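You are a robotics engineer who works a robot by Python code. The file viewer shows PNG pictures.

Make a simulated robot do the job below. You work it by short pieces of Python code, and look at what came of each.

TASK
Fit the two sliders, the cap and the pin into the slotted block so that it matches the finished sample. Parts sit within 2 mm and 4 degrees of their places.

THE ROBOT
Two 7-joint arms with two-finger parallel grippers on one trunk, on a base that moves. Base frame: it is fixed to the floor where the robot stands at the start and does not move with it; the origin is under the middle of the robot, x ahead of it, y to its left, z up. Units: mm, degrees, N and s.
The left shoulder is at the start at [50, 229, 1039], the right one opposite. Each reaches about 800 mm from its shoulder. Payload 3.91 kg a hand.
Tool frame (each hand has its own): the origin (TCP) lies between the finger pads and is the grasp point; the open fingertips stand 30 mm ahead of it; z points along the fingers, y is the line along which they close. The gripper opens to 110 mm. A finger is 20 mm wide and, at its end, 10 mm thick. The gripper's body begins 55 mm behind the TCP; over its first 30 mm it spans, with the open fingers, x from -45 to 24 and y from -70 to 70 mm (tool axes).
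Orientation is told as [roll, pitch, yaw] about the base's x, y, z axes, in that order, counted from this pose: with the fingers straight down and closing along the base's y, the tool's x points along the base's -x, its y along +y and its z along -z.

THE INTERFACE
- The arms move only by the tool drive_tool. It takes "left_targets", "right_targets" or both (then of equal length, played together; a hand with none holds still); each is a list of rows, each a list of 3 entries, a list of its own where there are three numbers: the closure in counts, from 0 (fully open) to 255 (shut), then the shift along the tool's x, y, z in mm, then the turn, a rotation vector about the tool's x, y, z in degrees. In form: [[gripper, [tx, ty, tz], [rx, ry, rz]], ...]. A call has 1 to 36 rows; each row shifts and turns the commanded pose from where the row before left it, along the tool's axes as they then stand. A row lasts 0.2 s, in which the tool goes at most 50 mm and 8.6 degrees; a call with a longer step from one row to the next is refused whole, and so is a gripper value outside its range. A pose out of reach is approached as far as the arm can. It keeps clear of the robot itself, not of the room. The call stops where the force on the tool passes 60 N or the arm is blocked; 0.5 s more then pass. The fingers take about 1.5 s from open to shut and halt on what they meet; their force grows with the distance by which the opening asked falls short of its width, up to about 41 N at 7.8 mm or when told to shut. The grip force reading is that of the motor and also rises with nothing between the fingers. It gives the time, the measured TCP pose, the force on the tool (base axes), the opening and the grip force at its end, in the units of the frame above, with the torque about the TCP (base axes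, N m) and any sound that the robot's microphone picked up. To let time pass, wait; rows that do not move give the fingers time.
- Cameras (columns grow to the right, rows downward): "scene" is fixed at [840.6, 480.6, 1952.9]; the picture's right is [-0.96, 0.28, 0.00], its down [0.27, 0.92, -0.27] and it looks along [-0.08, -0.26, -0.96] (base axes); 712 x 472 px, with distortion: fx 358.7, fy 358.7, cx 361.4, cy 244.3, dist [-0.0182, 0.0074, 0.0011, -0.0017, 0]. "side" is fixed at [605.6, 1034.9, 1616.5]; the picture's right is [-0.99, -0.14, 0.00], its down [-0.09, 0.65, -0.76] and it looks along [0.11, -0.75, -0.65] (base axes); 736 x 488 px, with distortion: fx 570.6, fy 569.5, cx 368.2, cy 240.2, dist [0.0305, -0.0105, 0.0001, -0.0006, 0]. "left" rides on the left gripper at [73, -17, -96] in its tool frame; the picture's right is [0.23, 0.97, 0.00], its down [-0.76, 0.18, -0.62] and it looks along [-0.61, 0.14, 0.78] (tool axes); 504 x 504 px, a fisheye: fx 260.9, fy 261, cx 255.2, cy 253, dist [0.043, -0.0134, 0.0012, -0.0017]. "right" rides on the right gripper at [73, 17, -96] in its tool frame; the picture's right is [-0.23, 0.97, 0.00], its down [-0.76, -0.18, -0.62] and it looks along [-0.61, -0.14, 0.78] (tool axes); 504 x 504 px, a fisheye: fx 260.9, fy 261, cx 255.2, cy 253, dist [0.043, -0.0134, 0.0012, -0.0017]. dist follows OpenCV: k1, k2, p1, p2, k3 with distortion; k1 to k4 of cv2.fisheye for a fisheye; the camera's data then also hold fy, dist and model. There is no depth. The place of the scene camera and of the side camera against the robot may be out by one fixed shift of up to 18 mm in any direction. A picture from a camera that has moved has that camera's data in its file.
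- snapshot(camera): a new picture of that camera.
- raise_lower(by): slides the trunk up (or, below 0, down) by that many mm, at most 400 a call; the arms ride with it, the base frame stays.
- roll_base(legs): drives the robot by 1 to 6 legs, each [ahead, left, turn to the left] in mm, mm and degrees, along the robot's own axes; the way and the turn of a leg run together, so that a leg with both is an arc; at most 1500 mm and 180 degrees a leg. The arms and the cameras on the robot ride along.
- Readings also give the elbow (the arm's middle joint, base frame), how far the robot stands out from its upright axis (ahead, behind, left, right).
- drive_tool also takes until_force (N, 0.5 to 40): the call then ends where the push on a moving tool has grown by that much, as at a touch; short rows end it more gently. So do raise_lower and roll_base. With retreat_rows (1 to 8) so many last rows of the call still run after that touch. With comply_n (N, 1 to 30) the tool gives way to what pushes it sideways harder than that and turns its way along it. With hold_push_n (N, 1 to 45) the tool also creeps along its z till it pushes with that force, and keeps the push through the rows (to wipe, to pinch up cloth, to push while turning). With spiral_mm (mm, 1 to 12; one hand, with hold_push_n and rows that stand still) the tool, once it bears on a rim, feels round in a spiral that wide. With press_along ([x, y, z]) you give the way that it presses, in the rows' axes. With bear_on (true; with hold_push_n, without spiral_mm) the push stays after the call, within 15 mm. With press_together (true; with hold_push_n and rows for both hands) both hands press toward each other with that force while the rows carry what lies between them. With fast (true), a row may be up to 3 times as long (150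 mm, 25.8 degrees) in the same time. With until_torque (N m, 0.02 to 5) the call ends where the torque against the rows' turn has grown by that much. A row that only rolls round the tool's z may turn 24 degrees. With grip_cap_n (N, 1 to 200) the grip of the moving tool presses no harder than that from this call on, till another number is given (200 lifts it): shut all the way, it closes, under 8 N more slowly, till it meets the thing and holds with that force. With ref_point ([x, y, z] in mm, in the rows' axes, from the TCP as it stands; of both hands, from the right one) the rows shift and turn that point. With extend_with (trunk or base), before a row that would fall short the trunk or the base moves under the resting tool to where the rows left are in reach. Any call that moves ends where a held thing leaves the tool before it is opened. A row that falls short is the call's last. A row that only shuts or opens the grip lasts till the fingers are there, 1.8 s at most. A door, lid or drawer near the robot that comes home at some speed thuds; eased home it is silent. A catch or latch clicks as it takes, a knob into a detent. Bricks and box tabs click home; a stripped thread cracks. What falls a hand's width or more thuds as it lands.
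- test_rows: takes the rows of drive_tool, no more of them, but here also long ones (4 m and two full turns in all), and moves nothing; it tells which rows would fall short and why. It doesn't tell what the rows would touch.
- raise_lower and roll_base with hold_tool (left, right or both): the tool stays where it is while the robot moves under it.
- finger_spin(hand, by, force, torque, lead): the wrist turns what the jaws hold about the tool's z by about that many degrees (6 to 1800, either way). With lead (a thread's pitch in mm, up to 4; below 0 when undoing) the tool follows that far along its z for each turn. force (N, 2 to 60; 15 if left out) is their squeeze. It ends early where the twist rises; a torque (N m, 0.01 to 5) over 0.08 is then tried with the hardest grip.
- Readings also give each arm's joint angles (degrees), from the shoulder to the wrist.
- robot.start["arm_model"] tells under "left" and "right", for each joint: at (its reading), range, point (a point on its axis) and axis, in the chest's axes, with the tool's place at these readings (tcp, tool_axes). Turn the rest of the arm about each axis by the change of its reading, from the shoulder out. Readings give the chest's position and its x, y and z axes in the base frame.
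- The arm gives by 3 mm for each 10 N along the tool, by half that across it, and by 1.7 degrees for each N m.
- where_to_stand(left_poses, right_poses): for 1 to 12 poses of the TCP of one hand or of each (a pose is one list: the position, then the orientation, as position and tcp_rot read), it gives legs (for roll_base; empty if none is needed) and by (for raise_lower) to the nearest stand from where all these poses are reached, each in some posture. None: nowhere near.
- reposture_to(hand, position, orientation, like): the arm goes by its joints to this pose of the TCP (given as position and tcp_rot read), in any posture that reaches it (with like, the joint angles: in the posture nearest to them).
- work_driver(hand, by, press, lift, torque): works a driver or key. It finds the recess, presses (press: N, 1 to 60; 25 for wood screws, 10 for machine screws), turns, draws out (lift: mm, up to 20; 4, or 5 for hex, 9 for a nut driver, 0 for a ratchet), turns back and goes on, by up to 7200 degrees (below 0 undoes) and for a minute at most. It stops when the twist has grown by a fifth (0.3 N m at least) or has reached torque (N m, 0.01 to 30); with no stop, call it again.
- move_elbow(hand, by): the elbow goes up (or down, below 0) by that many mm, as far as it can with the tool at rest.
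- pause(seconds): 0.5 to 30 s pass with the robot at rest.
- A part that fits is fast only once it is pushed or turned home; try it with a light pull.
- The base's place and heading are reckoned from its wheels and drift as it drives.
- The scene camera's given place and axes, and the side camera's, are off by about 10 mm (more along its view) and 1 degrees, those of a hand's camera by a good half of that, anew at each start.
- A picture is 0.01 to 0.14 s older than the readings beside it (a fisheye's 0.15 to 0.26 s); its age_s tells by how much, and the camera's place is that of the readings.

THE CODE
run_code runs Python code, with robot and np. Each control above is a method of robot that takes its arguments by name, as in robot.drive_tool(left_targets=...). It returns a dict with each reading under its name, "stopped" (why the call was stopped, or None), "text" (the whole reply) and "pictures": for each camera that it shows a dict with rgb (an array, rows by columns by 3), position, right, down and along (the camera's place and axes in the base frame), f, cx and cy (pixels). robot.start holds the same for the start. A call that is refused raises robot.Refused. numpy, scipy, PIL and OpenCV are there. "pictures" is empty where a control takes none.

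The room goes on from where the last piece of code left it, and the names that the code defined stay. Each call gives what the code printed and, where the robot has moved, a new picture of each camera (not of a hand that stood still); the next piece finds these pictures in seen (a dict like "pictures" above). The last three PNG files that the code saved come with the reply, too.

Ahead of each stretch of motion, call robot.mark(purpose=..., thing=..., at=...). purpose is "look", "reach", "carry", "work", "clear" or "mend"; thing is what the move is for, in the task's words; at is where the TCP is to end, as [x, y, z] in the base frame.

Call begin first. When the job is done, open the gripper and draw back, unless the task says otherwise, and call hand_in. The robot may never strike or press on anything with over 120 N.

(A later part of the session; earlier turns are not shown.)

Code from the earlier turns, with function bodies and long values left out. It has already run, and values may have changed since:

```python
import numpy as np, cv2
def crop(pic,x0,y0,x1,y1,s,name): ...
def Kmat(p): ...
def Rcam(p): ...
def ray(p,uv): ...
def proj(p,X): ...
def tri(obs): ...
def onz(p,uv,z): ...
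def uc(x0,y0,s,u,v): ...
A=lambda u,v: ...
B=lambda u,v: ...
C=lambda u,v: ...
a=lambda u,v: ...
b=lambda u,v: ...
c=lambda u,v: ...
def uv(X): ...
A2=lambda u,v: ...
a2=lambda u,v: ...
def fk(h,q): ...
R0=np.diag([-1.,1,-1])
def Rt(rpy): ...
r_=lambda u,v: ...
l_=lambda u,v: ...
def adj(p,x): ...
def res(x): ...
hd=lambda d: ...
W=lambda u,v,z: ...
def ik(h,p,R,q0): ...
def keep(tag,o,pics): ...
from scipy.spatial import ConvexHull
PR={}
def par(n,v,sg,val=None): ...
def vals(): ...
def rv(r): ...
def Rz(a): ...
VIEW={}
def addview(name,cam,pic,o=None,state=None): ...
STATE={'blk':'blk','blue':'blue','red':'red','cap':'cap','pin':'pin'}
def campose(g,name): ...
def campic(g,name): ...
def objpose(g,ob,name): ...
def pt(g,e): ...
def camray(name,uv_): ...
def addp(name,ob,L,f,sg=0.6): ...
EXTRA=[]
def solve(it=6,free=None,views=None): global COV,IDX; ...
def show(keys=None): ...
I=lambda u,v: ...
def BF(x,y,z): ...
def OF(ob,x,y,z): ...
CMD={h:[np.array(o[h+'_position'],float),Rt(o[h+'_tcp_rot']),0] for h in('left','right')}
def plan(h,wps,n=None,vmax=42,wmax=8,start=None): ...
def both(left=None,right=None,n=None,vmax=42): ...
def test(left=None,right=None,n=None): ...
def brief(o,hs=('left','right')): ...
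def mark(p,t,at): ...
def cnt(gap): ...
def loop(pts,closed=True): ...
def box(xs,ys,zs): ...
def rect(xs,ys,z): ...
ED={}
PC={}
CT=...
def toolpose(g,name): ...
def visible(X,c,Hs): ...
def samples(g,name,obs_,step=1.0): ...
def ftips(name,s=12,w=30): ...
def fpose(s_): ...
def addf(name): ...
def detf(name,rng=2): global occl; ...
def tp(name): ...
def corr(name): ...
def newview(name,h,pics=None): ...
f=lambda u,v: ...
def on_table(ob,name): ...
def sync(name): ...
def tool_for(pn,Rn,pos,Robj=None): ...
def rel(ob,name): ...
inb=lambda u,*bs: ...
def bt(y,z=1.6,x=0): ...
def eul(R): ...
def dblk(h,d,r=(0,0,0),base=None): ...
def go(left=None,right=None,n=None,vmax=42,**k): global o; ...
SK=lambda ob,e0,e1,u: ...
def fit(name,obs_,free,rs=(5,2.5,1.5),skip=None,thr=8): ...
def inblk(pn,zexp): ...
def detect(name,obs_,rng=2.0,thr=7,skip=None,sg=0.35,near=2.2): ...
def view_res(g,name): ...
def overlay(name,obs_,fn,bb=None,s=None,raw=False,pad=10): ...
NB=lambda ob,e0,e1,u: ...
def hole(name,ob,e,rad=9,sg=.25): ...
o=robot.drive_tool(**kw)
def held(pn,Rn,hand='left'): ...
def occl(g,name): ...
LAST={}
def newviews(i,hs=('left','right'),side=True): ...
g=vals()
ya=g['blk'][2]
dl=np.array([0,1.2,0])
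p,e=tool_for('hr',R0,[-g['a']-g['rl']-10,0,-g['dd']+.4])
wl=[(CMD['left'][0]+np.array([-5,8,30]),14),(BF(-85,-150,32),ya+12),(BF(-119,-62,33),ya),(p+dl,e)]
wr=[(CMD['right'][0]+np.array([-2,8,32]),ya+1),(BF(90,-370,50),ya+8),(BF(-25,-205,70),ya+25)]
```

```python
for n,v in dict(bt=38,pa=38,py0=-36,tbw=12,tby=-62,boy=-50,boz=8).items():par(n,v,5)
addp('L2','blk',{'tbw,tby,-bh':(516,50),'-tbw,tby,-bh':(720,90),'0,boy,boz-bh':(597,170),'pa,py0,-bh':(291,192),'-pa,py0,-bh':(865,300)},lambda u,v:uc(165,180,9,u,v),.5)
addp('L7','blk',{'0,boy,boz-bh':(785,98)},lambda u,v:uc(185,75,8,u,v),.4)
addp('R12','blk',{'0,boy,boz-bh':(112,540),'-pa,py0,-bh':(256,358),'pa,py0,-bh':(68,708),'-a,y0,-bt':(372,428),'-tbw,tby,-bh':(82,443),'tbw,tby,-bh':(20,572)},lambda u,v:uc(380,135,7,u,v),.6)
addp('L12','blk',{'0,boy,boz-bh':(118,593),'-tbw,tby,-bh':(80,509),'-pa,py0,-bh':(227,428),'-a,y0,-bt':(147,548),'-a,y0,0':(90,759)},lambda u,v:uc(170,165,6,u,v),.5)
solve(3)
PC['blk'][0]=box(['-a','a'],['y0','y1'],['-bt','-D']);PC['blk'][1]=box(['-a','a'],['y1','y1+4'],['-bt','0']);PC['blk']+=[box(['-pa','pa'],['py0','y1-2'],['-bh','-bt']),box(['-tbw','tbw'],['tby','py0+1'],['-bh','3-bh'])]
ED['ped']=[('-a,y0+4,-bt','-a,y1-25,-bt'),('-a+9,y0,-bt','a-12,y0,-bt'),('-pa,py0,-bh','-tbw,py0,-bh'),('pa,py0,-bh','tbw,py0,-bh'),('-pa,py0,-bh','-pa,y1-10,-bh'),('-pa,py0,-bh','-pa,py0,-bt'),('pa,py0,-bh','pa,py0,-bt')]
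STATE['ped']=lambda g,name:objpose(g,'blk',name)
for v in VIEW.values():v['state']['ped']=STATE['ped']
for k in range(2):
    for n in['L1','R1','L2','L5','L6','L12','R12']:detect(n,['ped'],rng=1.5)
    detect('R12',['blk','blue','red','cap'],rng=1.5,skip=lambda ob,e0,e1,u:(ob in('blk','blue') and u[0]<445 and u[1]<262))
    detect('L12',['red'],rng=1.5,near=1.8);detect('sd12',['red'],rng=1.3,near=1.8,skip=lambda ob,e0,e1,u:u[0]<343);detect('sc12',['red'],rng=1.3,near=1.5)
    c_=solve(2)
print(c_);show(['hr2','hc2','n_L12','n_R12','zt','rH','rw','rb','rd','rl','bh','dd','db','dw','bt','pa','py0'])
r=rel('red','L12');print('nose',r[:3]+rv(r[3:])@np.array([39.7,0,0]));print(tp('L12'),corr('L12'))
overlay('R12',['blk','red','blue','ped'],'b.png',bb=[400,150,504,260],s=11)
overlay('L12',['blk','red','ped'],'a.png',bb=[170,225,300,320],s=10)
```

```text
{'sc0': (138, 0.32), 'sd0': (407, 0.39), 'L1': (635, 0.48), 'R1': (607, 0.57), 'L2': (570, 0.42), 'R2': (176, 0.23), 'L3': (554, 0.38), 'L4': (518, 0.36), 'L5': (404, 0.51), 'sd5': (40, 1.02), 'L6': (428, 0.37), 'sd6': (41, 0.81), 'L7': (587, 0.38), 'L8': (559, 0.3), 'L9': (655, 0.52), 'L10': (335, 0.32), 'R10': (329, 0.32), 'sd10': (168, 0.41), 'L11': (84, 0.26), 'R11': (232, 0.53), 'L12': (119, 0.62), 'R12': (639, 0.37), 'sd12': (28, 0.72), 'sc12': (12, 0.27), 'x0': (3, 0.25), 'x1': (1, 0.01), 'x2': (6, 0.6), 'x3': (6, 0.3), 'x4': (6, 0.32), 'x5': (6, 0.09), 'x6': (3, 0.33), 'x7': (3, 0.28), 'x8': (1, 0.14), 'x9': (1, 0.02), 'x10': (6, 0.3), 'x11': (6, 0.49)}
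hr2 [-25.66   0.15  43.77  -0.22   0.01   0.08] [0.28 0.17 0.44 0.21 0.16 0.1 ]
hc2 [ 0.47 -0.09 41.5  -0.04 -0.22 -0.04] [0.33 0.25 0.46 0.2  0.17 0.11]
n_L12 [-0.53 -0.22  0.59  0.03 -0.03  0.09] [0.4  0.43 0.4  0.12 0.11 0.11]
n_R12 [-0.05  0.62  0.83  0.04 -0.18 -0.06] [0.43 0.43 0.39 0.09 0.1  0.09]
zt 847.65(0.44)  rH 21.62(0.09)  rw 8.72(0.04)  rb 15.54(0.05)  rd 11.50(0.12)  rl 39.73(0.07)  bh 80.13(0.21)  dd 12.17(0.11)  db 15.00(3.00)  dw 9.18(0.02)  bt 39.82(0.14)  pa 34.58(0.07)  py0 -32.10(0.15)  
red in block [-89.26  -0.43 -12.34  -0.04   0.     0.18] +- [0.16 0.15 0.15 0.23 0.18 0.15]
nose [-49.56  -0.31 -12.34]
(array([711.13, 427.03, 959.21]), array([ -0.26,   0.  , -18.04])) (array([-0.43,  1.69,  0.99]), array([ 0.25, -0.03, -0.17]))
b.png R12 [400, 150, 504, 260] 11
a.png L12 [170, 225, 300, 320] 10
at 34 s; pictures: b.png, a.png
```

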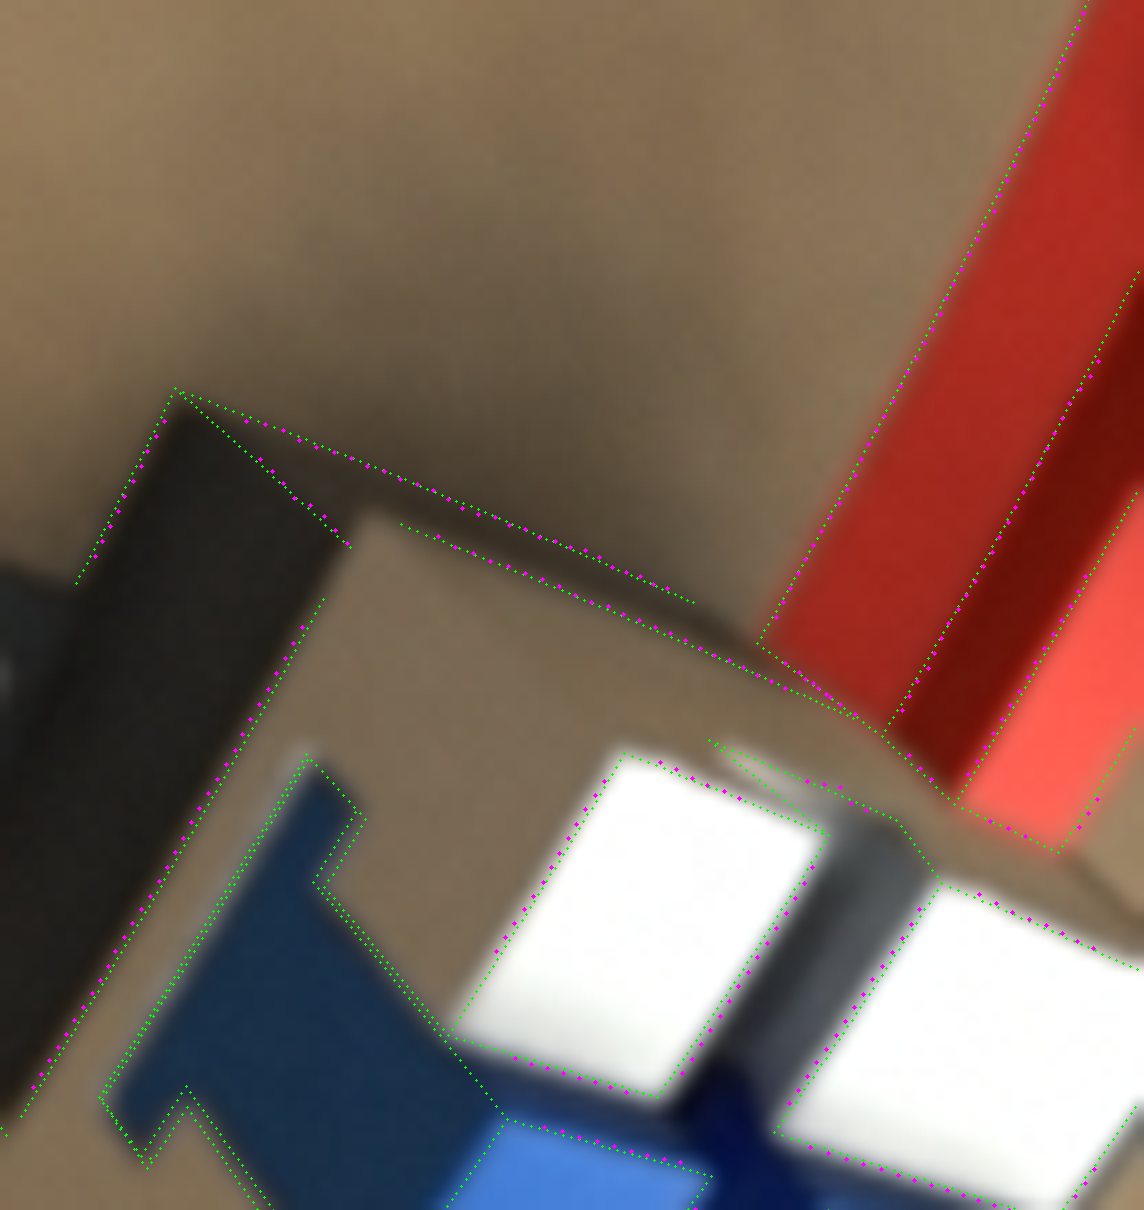

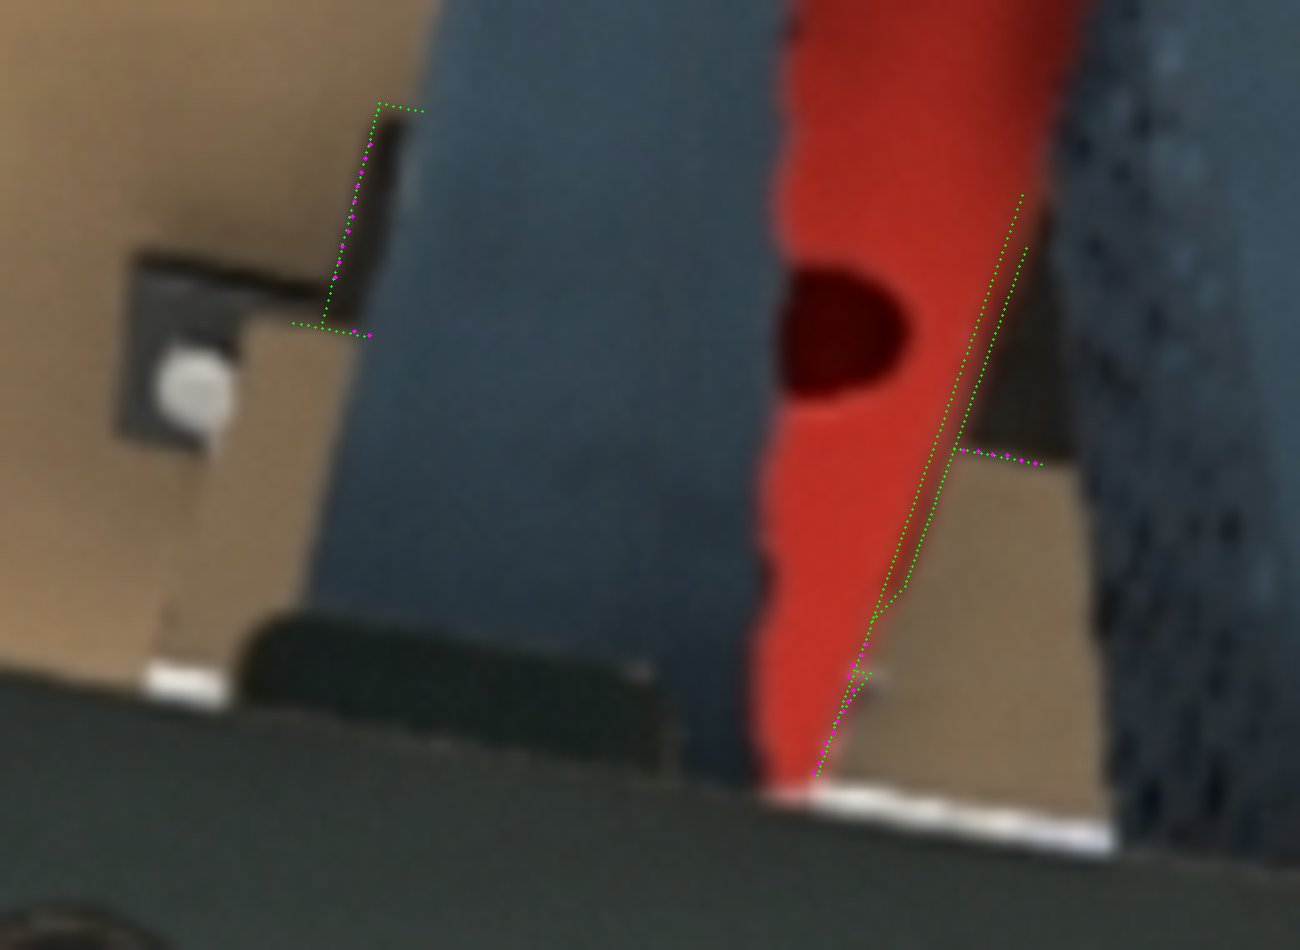

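```python
mark('work','red slider',BF(-25.7,0,32))
go([dblk('left',[4,.37,.6],[0,0,-.1]),dblk('left',[17,.37,.6],[0,0,-.1])],n=8,until_force=3.5)
```

```text
aim left [726.96 423.74 960.8 ] cmd [721.1 425.9 960.8]
 in block axes: pos [-105.07   -1.06   32.62] F [-0.63 -0.31 -0.7 ] T [-0.03  0.04 -0.05]
t 36.4 stopped stopped in row 7 (left hand): the force on the tool changed by as much as was asked; the commanded pose now lies on the row's line, as far along as the tool got chest z 1039.8
left [720.3, 423.4, 960.4] [-0.2, 0.2, -18.2] F [-0.7, -0.1, -0.7] T [-0.02, 0.05, -0.05] gap 16.8 40.5 [96.5, 52.3, -71.8, 130.7, -71.3, 104.6, -98.7]
left joints allow a turn about the tool's z of: [70.0, -280.0]
stopped in row 7 (left hand): the force on the tool changed by as much as was asked; the commanded pose now lies on the row's line, as far along as the tool got
at 36 s; pictures: scene, left, side
```

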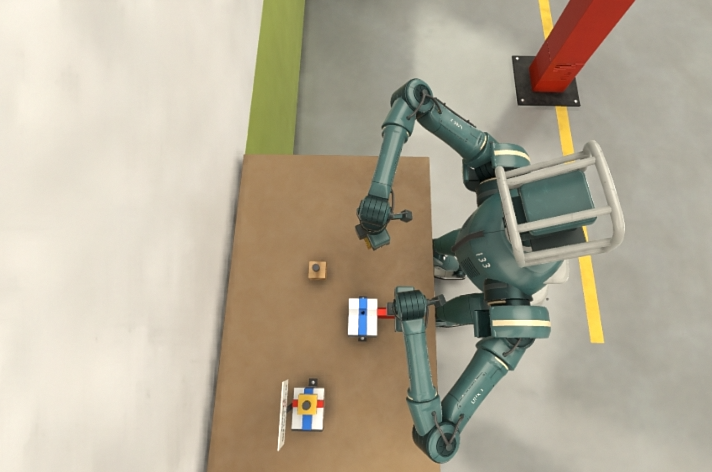

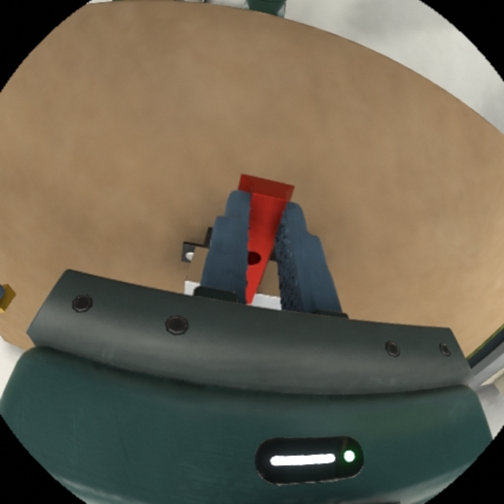

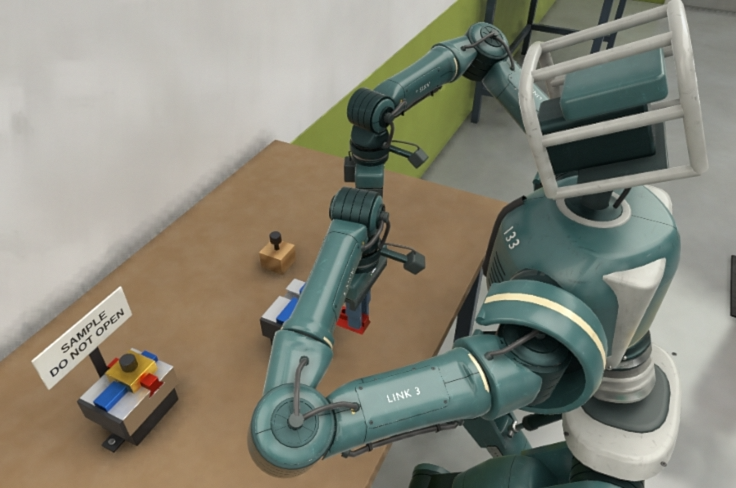

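```python
keep('m13',o,seen)
par('hr3',PR['hr2'][0],10);STATE['red']=held('hr3',R0,'left');EXTRA.append(lambda g:(g['hr3']-g['hr2'])/np.array([.15,.1,.1,.2,.3,.1]))
newviews(13)
def same(a_,b_):
    def f(g):
        Ra,ta=campose(g,a_);Rb,tb=campose(g,b_);M=Ra@Rb.T;return np.r_[(ta-tb)/.08,np.degrees([M[2,1],M[0,2],M[1,0]])/.02]
    EXTRA.append(f)
same('R13','R12');solve(2,free=['n_R13'],views=['R13'])
SKL=lambda ob,e0,e1,u:inb(u,[191,284,240,310],[308,308,352,322])
for k in range(2):
    for n in['L13','R13']:detect(n,['ped'],rng=2-.5*k)
    detect('R13',['blk','blue','red'],rng=2-.5*k,skip=lambda ob,e0,e1,u:(ob in('blk','blue') and u[0]<445 and u[1]<262))
    detect('L13',['red','blk'],rng=2-.5*k,near=1.8,skip=SKL);detect('sd13',['red'],rng=1.3,near=1.8,skip=lambda ob,e0,e1,u:u[0]<341)
    c_=solve(2)
print({k:v for k,v in c_.items() if '13' in k});show(['hr2','hr3','n_L13','n_R13','zt','rH','rw','rb','rd','rl','bh','dd','db','dw'])
for n in['L12','L13']:r=rel('red',n);print('nose',r[:3]+rv(r[3:])@np.array([39.7,0,0]));print(tp(n),corr(n))
overlay('R13',['blk','red','blue','ped'],'b.png',bb=[440,185,504,255],s=13,raw=True)
overlay('L13',['blk','red','ped'],'a.png',bb=[175,235,290,320],s=8,raw=True)
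```

```text
{'L13': (151, 0.71), 'R13': (393, 0.35), 'sd13': (22, 0.3), 'x13': (6, 1.12)}
hr2 [-25.67   0.13  43.82  -0.11   0.     0.11] [0.26 0.16 0.4  0.18 0.14 0.09]
hr3 [-25.7    0.11  43.83  -0.01  -0.02   0.1 ] [0.26 0.17 0.4  0.2  0.16 0.1 ]
n_L13 [ 0.34 -0.48 -0.31  0.16  0.01  0.15] [0.37 0.4  0.31 0.1  0.1  0.1 ]
n_R13 [-0.71  1.05  0.63 -0.02 -0.1   0.09] [0.34 0.33 0.31 0.07 0.08 0.08]
zt 847.74(0.43)  rH 21.64(0.08)  rw 8.75(0.04)  rb 15.54(0.04)  rd 11.54(0.10)  rl 39.73(0.06)  bh 80.02(0.18)  dd 12.16(0.11)  db 15.00(3.00)  dw 9.18(0.02)  
red in block [-89.27  -0.5  -12.37  -0.18  -0.02   0.13] +- [0.15 0.14 0.14 0.2  0.16 0.14]
nose [-49.57  -0.41 -12.36]
(array([711.15, 426.97, 959.21]), array([ -0.3 ,  -0.02, -18.06])) (array([-0.45,  1.75,  0.98]), array([ 0.29, -0.01, -0.15]))
red in block [-79.77  -0.02 -10.58   0.07   0.04   0.2 ] +- [0.16 0.13 0.13 0.22 0.17 0.13]
nose [-40.07   0.12 -10.61]
(array([720.27, 424.17, 961.03]), array([  0.06,   0.06, -18.  ])) (array([ 0.83,  1.73, -0.24]), array([-0.08, -0.09, -0.31]))
b.png R13 [440, 185, 504, 255] 13
a.png L13 [175, 235, 290, 320] 8
at 36 s; pictures: b.png, a.png
```

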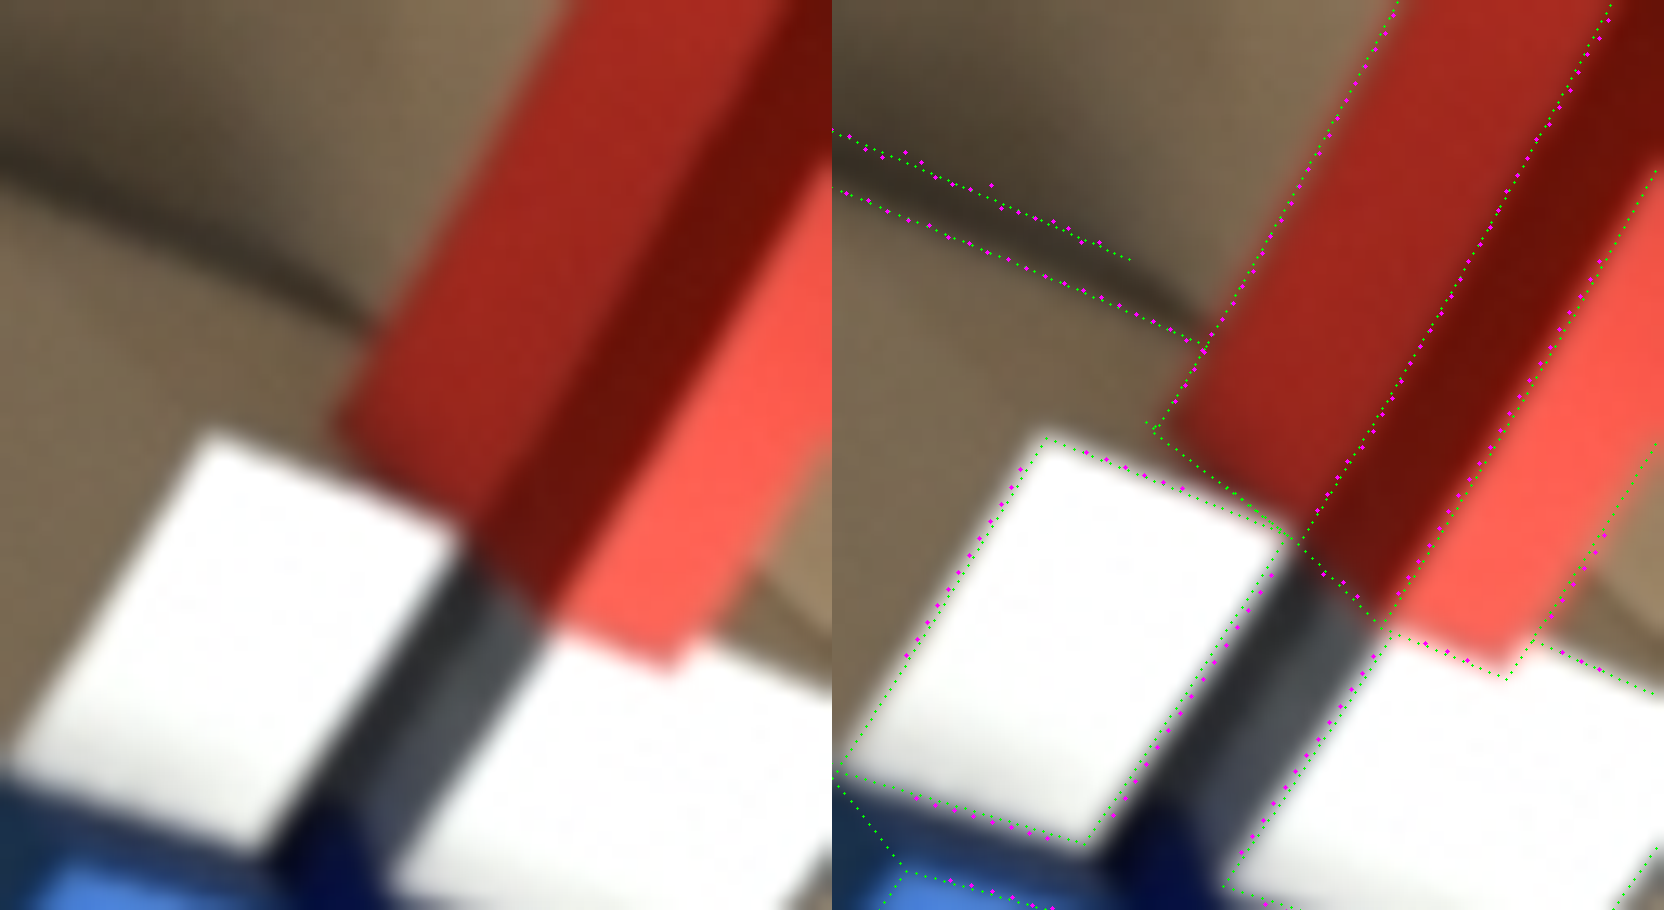

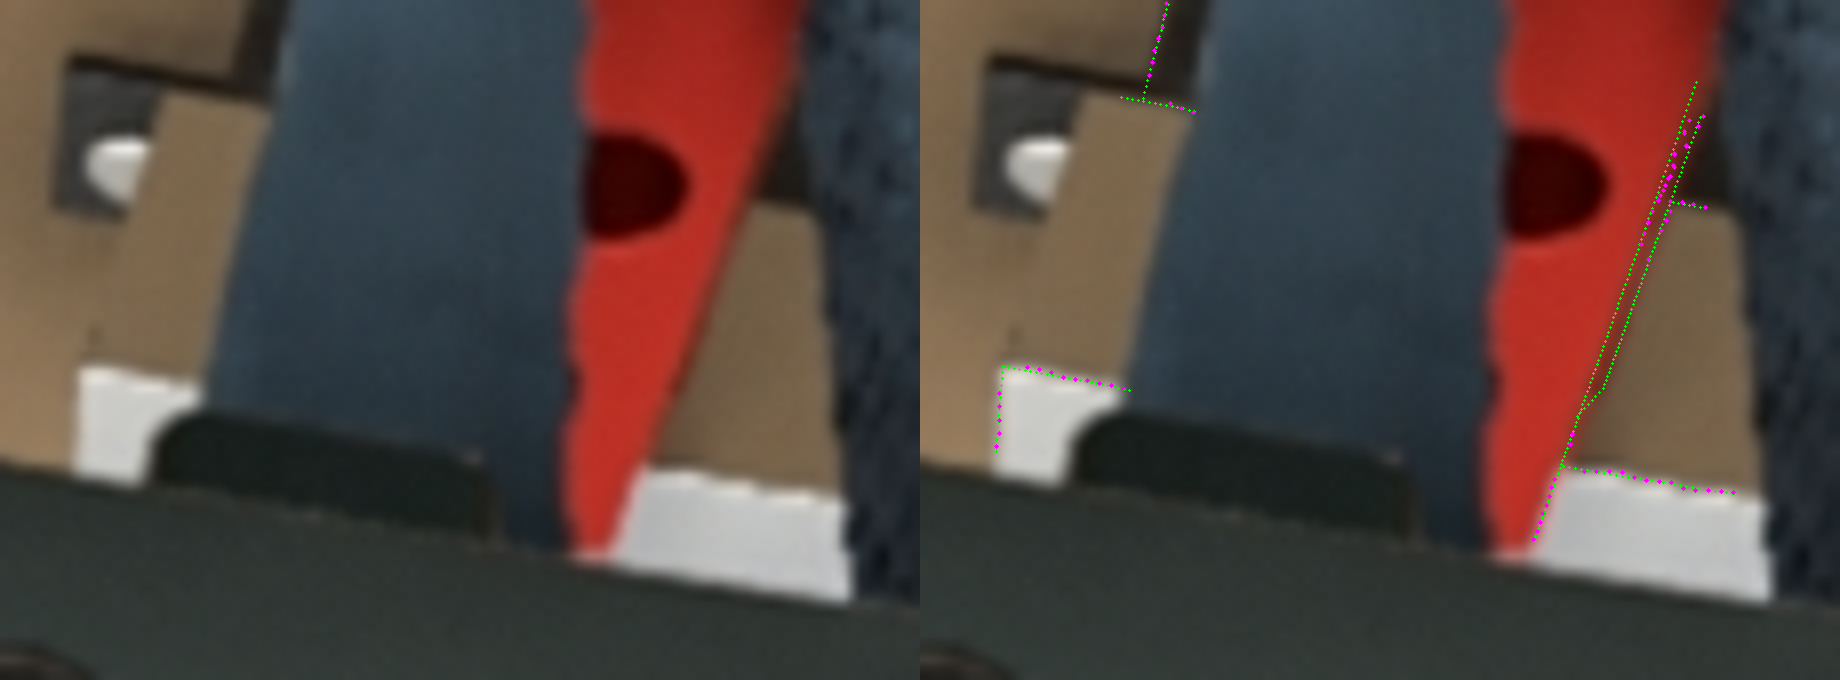

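```python
def steps(h,L,**k):
    global o
    Rb=Rz(vals()['blk'][2]);R=CMD[h][1];rows=[[CMD[h][2],(R.T@Rb@np.array(d,float)).tolist(),[0,0,0]] for d in L]
    o=robot.drive_tool(**{h+'_targets':rows},**k)
    P_=CMD[h][0]+np.cumsum(np.r_[[[0,0,0]],np.array(L,float)],0)@Rb.T
    if o['stopped']:
        Q=np.concatenate([np.linspace(P_[i],P_[i+1],20) for i in range(len(L))]);CMD[h][0]=Q[np.argmin(np.linalg.norm(Q-np.array(o[h+'_position']),axis=1))]
    else: CMD[h][0]=P_[-1]
    print(' in block axes: pos',Rb.T@(np.array(o[h+'_position'])-BF(0,0,0)),'F',Rb.T@o[h+'_contact_force'],'T',Rb.T@o[h+'_ft_torque']);brief(o,[h])
CMD['left']=[CMD['left'][0]-Rz(vals()['blk'][2])@np.array([1.2,0,0]),CMD['left'][1],255]
steps('left',[[.1,-.05,-.5],[.2,-.05,-.4],[.25,0,-.35],[.3,0,-.25],[.7,0,0],[1.5,0,0],[2.5,0,.1],[3,0,.1]],until_force=6)
```

```text
in block axes: pos [-96.83   0.25  33.03] F [-0.98 -0.85  0.6 ] T [ 0.06 -0.02 -0.02]
t 38.3 stopped None chest z 1039.8
left [728.6, 422.0, 960.8] [-0.1, 0.1, -18.1] F [-1.2, -0.5, 0.6] T [0.05, -0.04, -0.02] gap 16.8 41.0 [96.0, 51.9, -72.1, 129.1, -72.5, 104.7, -100.0]
left joints allow a turn about the tool's z of: [70.0, -280.0]
at 38 s; pictures: scene, left, side
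```

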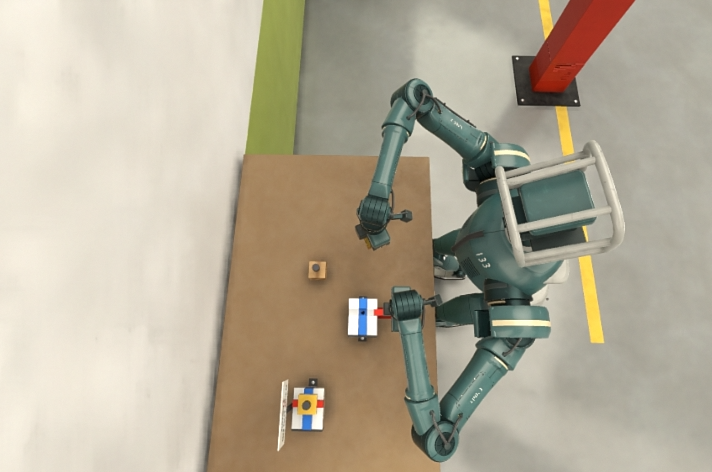

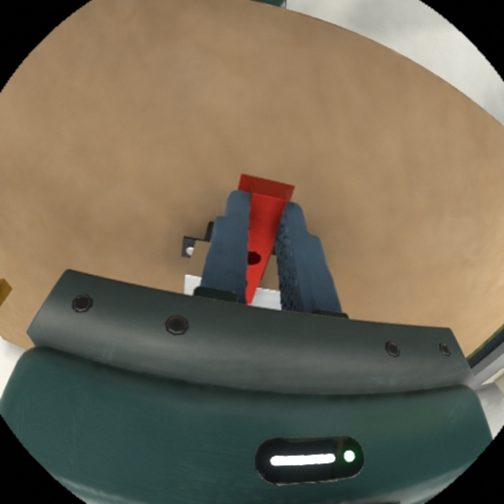

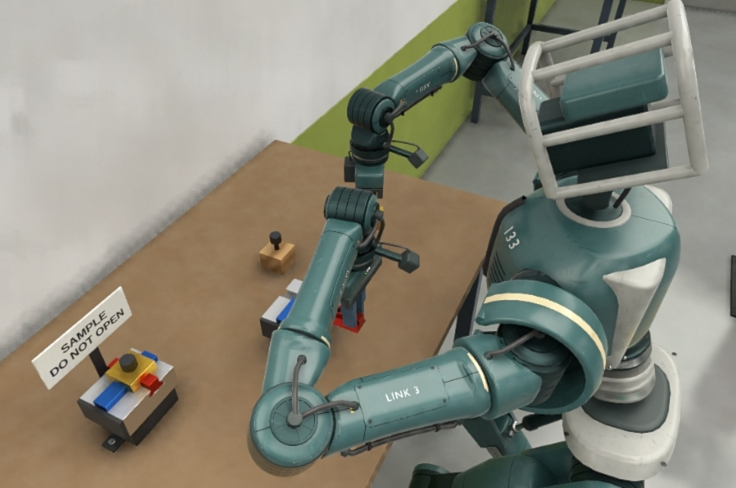

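```python
keep('m14',o,seen)
go([dblk('left',[8,-.05,.3]),dblk('left',[68,-.1,.3])],n=17,until_force=6)
```

```text
aim left [792.58 402.04 959.8 ] cmd [792.58 402.04 959.8 ]
 in block axes: pos [-29.53  -0.03  32.43] F [-1.71 -1.51 -0.3 ] T [-0.05  0.    0.  ]
t 42.1 stopped None chest z 1039.8
left [792.4, 400.6, 960.2] [-0.2, 0.1, -18.2] F [-2.1, -0.9, -0.3] T [-0.05, 0.02, 0.0] gap 16.8 40.6 [97.6, 47.8, -77.6, 115.2, -77.4, 103.7, -110.7]
left joints allow a turn about the tool's z of: [60.0, -290.0]
at 42 s; pictures: scene, left, side
```

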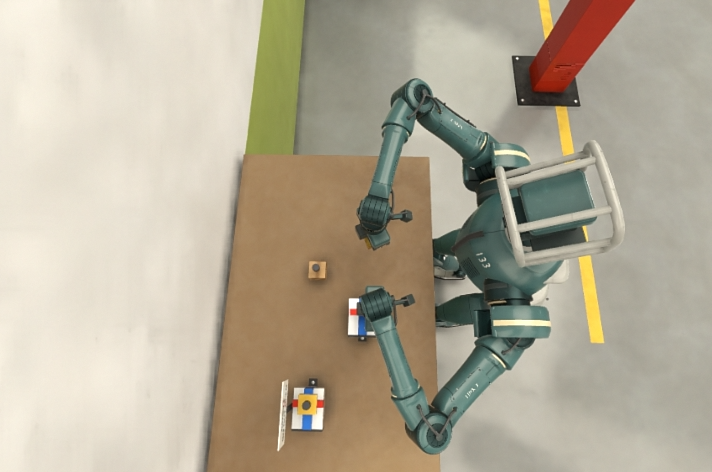

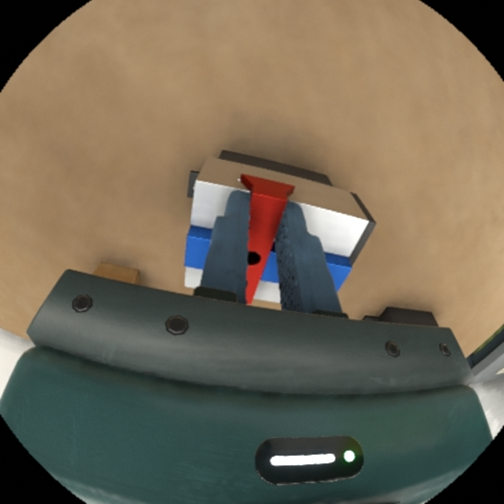

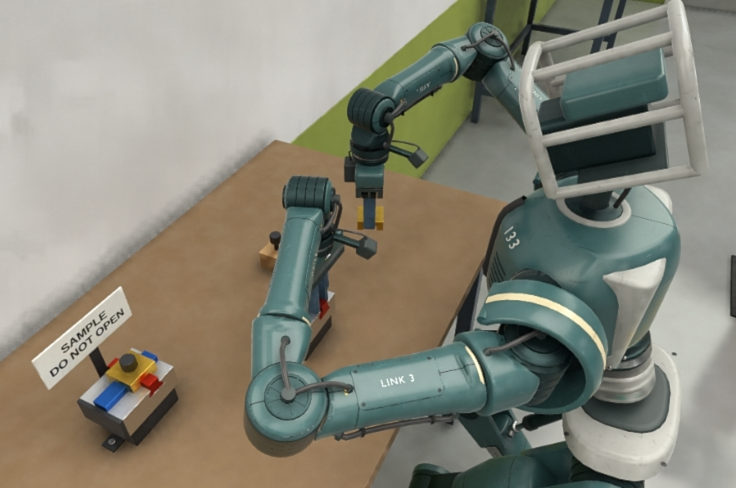

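```python
keep('m15',o,seen)
def redfit(i,prev):
    pn='hr%s'%i;par(pn,PR[prev][0],10);STATE['red']=held(pn,R0,'left');EXTRA.append(lambda g:(g[pn]-g[prev])/np.array([.2,.1,.1,.2,.3,.1]))
    pr=LAST['right'];newviews(i,side=False);L,Rn='L%s'%i,'R%s'%i;same(Rn,pr)
    def inslot(g):
        Rb,tb=objpose(g,'blk',L);R,t=objpose(g,'red',L);d=Rb.T@(t-tb);return np.array([d[1]/.35,(d[2]+g['dd']-.3)/.35])
    EXTRA.append(inslot);solve(2,free=['n_'+Rn,'n_'+L],views=[Rn])
    for r_ in(3,2,1.5):
        for n in[L,Rn]:detect(n,['ped'],rng=r_)
        detect(Rn,['blk','blue','red'],rng=min(r_,2),skip=lambda ob,e0,e1,u:(ob in('blk','blue') and u[0]<445 and u[1]<262))
        detect(L,['red','blk','blue'],rng=r_,near=2.2,skip=SKL)
        solve(3,free=['n_'+Rn,'n_'+L,pn],views=[L,Rn])
    c_=solve(1);print(c_[L],c_[Rn]);r=rel('red',L);print(tp(L),corr(L))
    overlay(Rn,['blk','red','blue','ped'],'b.png',bb=[420,190,504,290],s=9,raw=True)
    overlay(L,['blk','red','blue','ped'],'a.png',bb=[175,140,385,320],s=6)
    return r
r=redfit(15,'hr3')
```

```text
(481, 0.49) (213, 0.57)
red in block [ -4.33   0.23 -11.81  -0.13  -0.08  -0.07] +- [0.13 0.09 0.17 0.25 0.18 0.11]
(array([792.17, 400.79, 959.42]), array([ -0.18,  -0.07, -18.2 ])) (array([0.41, 1.25, 0.38]), array([ 0.16,  0.04, -0.11]))
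b.png R15 [420, 190, 504, 290] 9
a.png L15 [175, 140, 385, 320] 6
at 42 s; pictures: b.png, a.png
```

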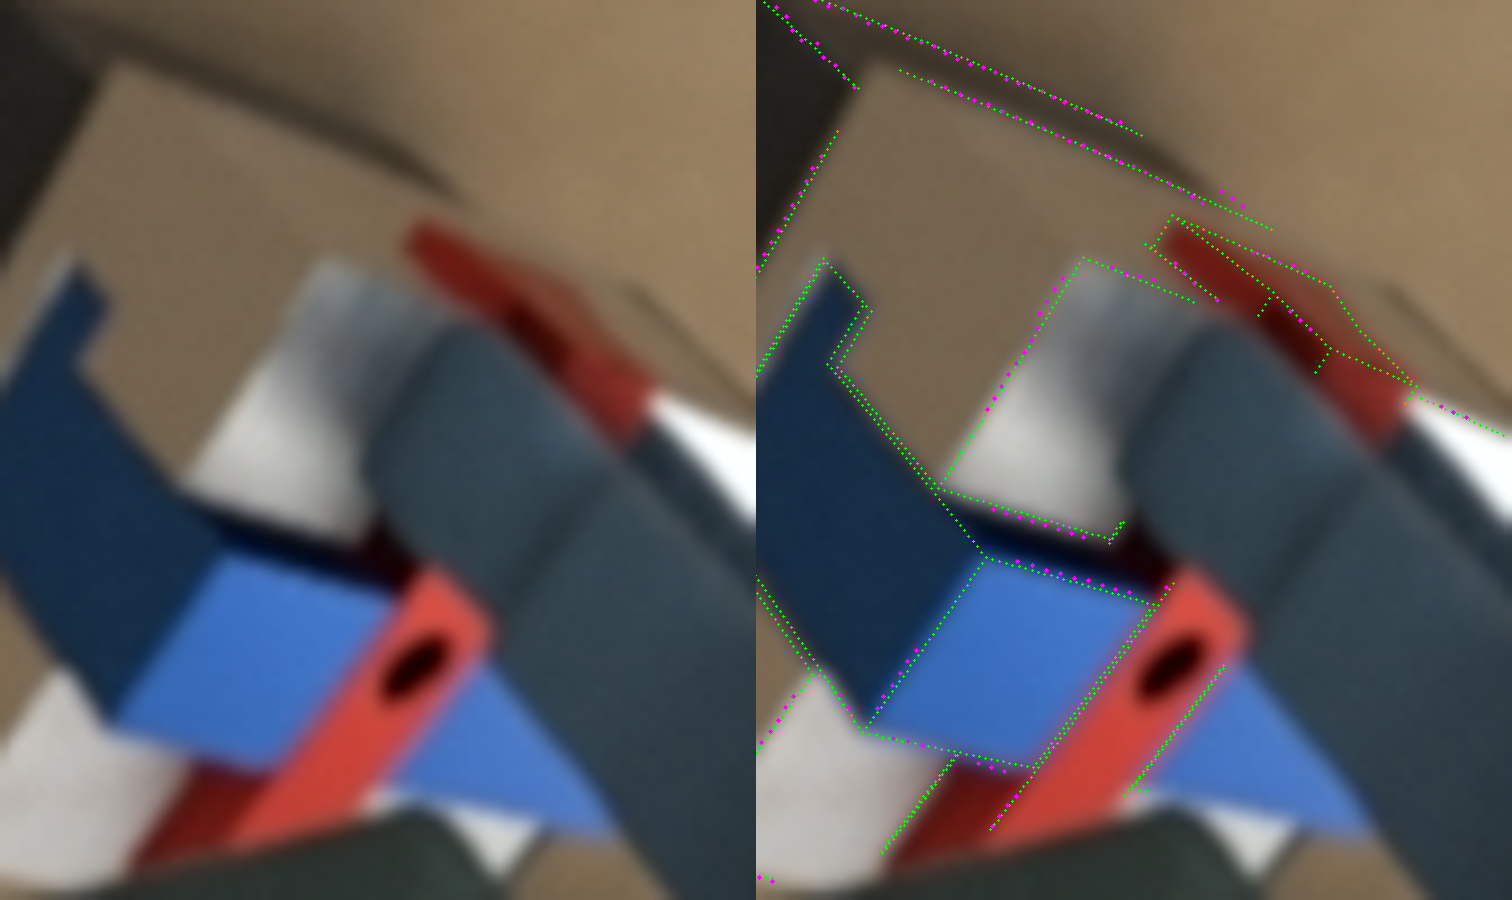

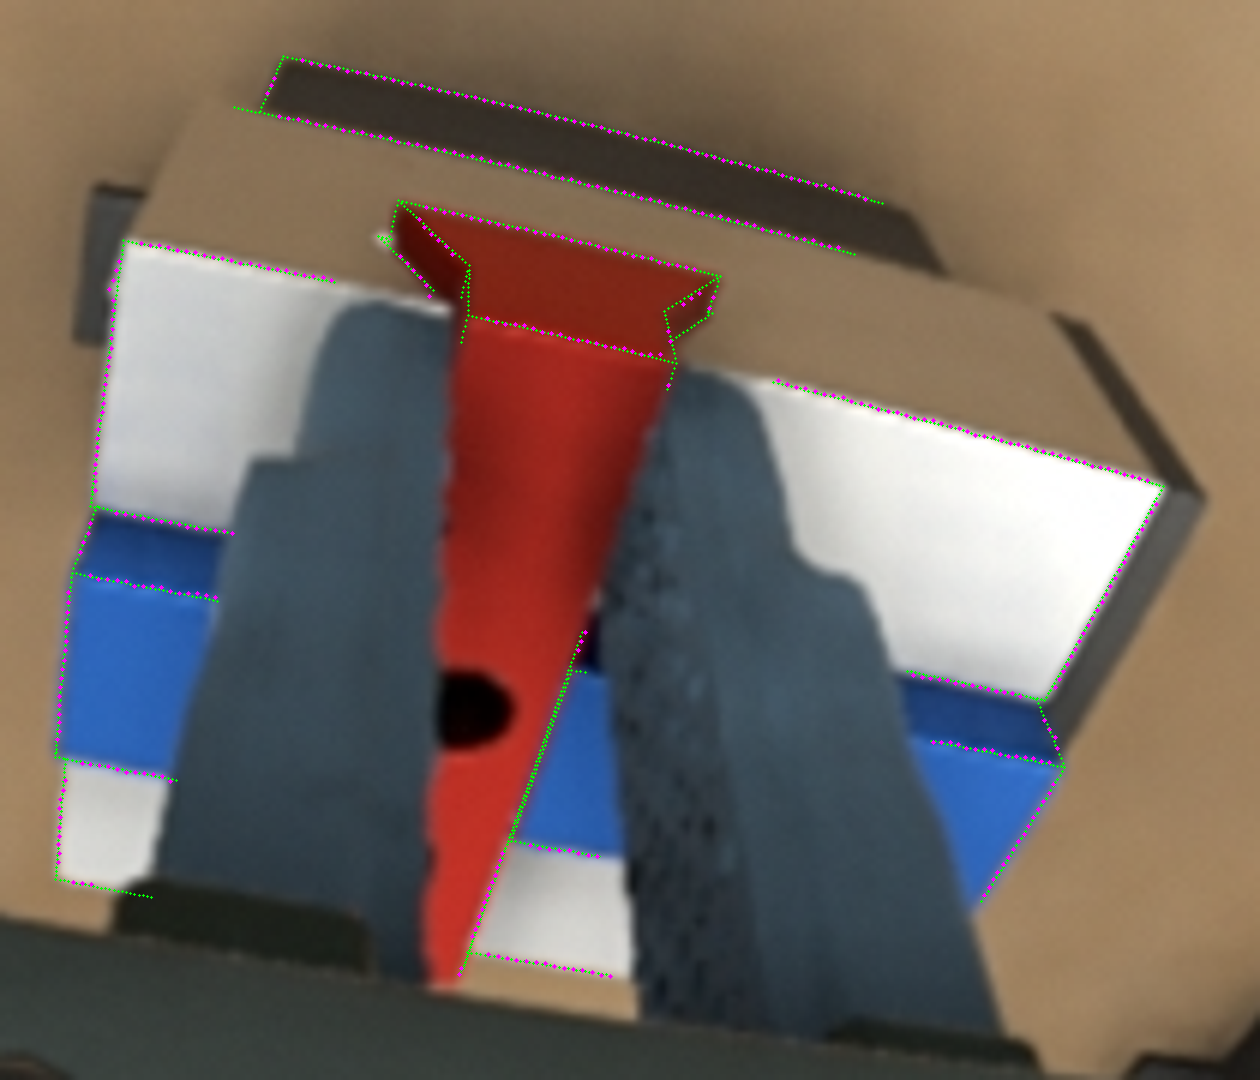

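```python
go([dblk('left',[4.2,-.15,0])],n=3,until_force=6)
```

```text
aim left [796.52 400.58 959.8 ] cmd [796.52 400.58 959.8 ]
 in block axes: pos [-24.51   0.55  32.45] F [-1.74 -2.05 -1.7 ] T [-0.06 -0.02  0.  ]
t 43.0 stopped None chest z 1039.7
left [797.3, 399.4, 960.3] [-0.3, 0.2, -18.2] F [-2.3, -1.4, -1.7] T [-0.06, 0.0, 0.0] gap 16.8 40.9 [97.5, 47.4, -77.6, 114.2, -77.6, 103.8, -111.2]
left joints allow a turn about the tool's z of: [60.0, -290.0]
at 43 s; pictures: scene, left, side
```

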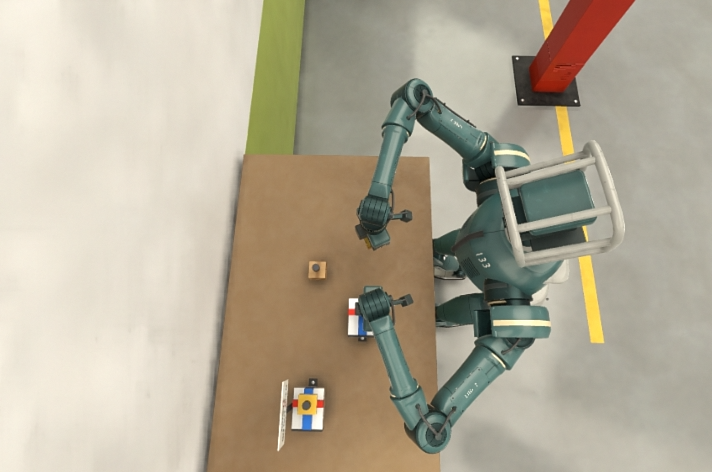

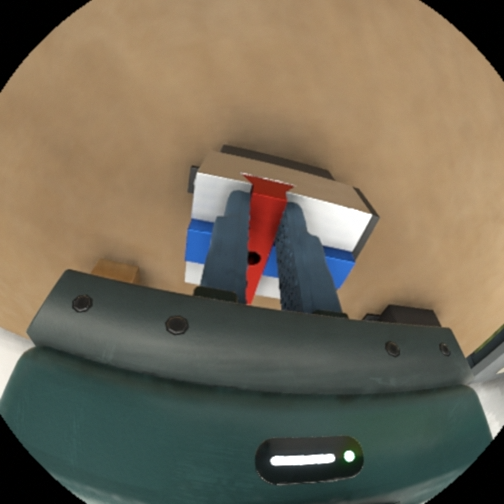

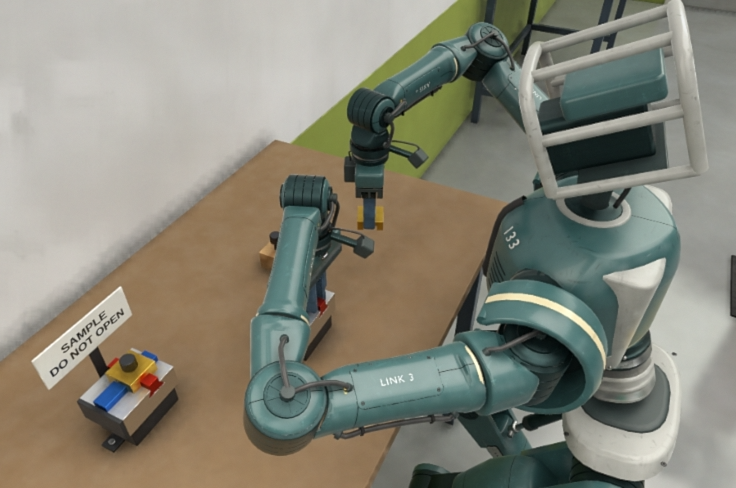

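```python
keep('m16',o,seen);r=redfit(16,'hr15')
```

```text
(469, 0.34) (206, 0.54)
red in block [  0.12   0.14 -11.74  -0.28  -0.13  -0.09] +- [0.18 0.1  0.16 0.29 0.24 0.13]
(array([796.54, 399.31, 959.46]), array([ -0.27,  -0.02, -18.2 ])) (array([-0.03,  1.27,  0.34]), array([ 0.26, -0.01, -0.11]))
b.png R16 [420, 190, 504, 290] 9
a.png L16 [175, 140, 385, 320] 6
at 43 s; pictures: b.png, a.png
```

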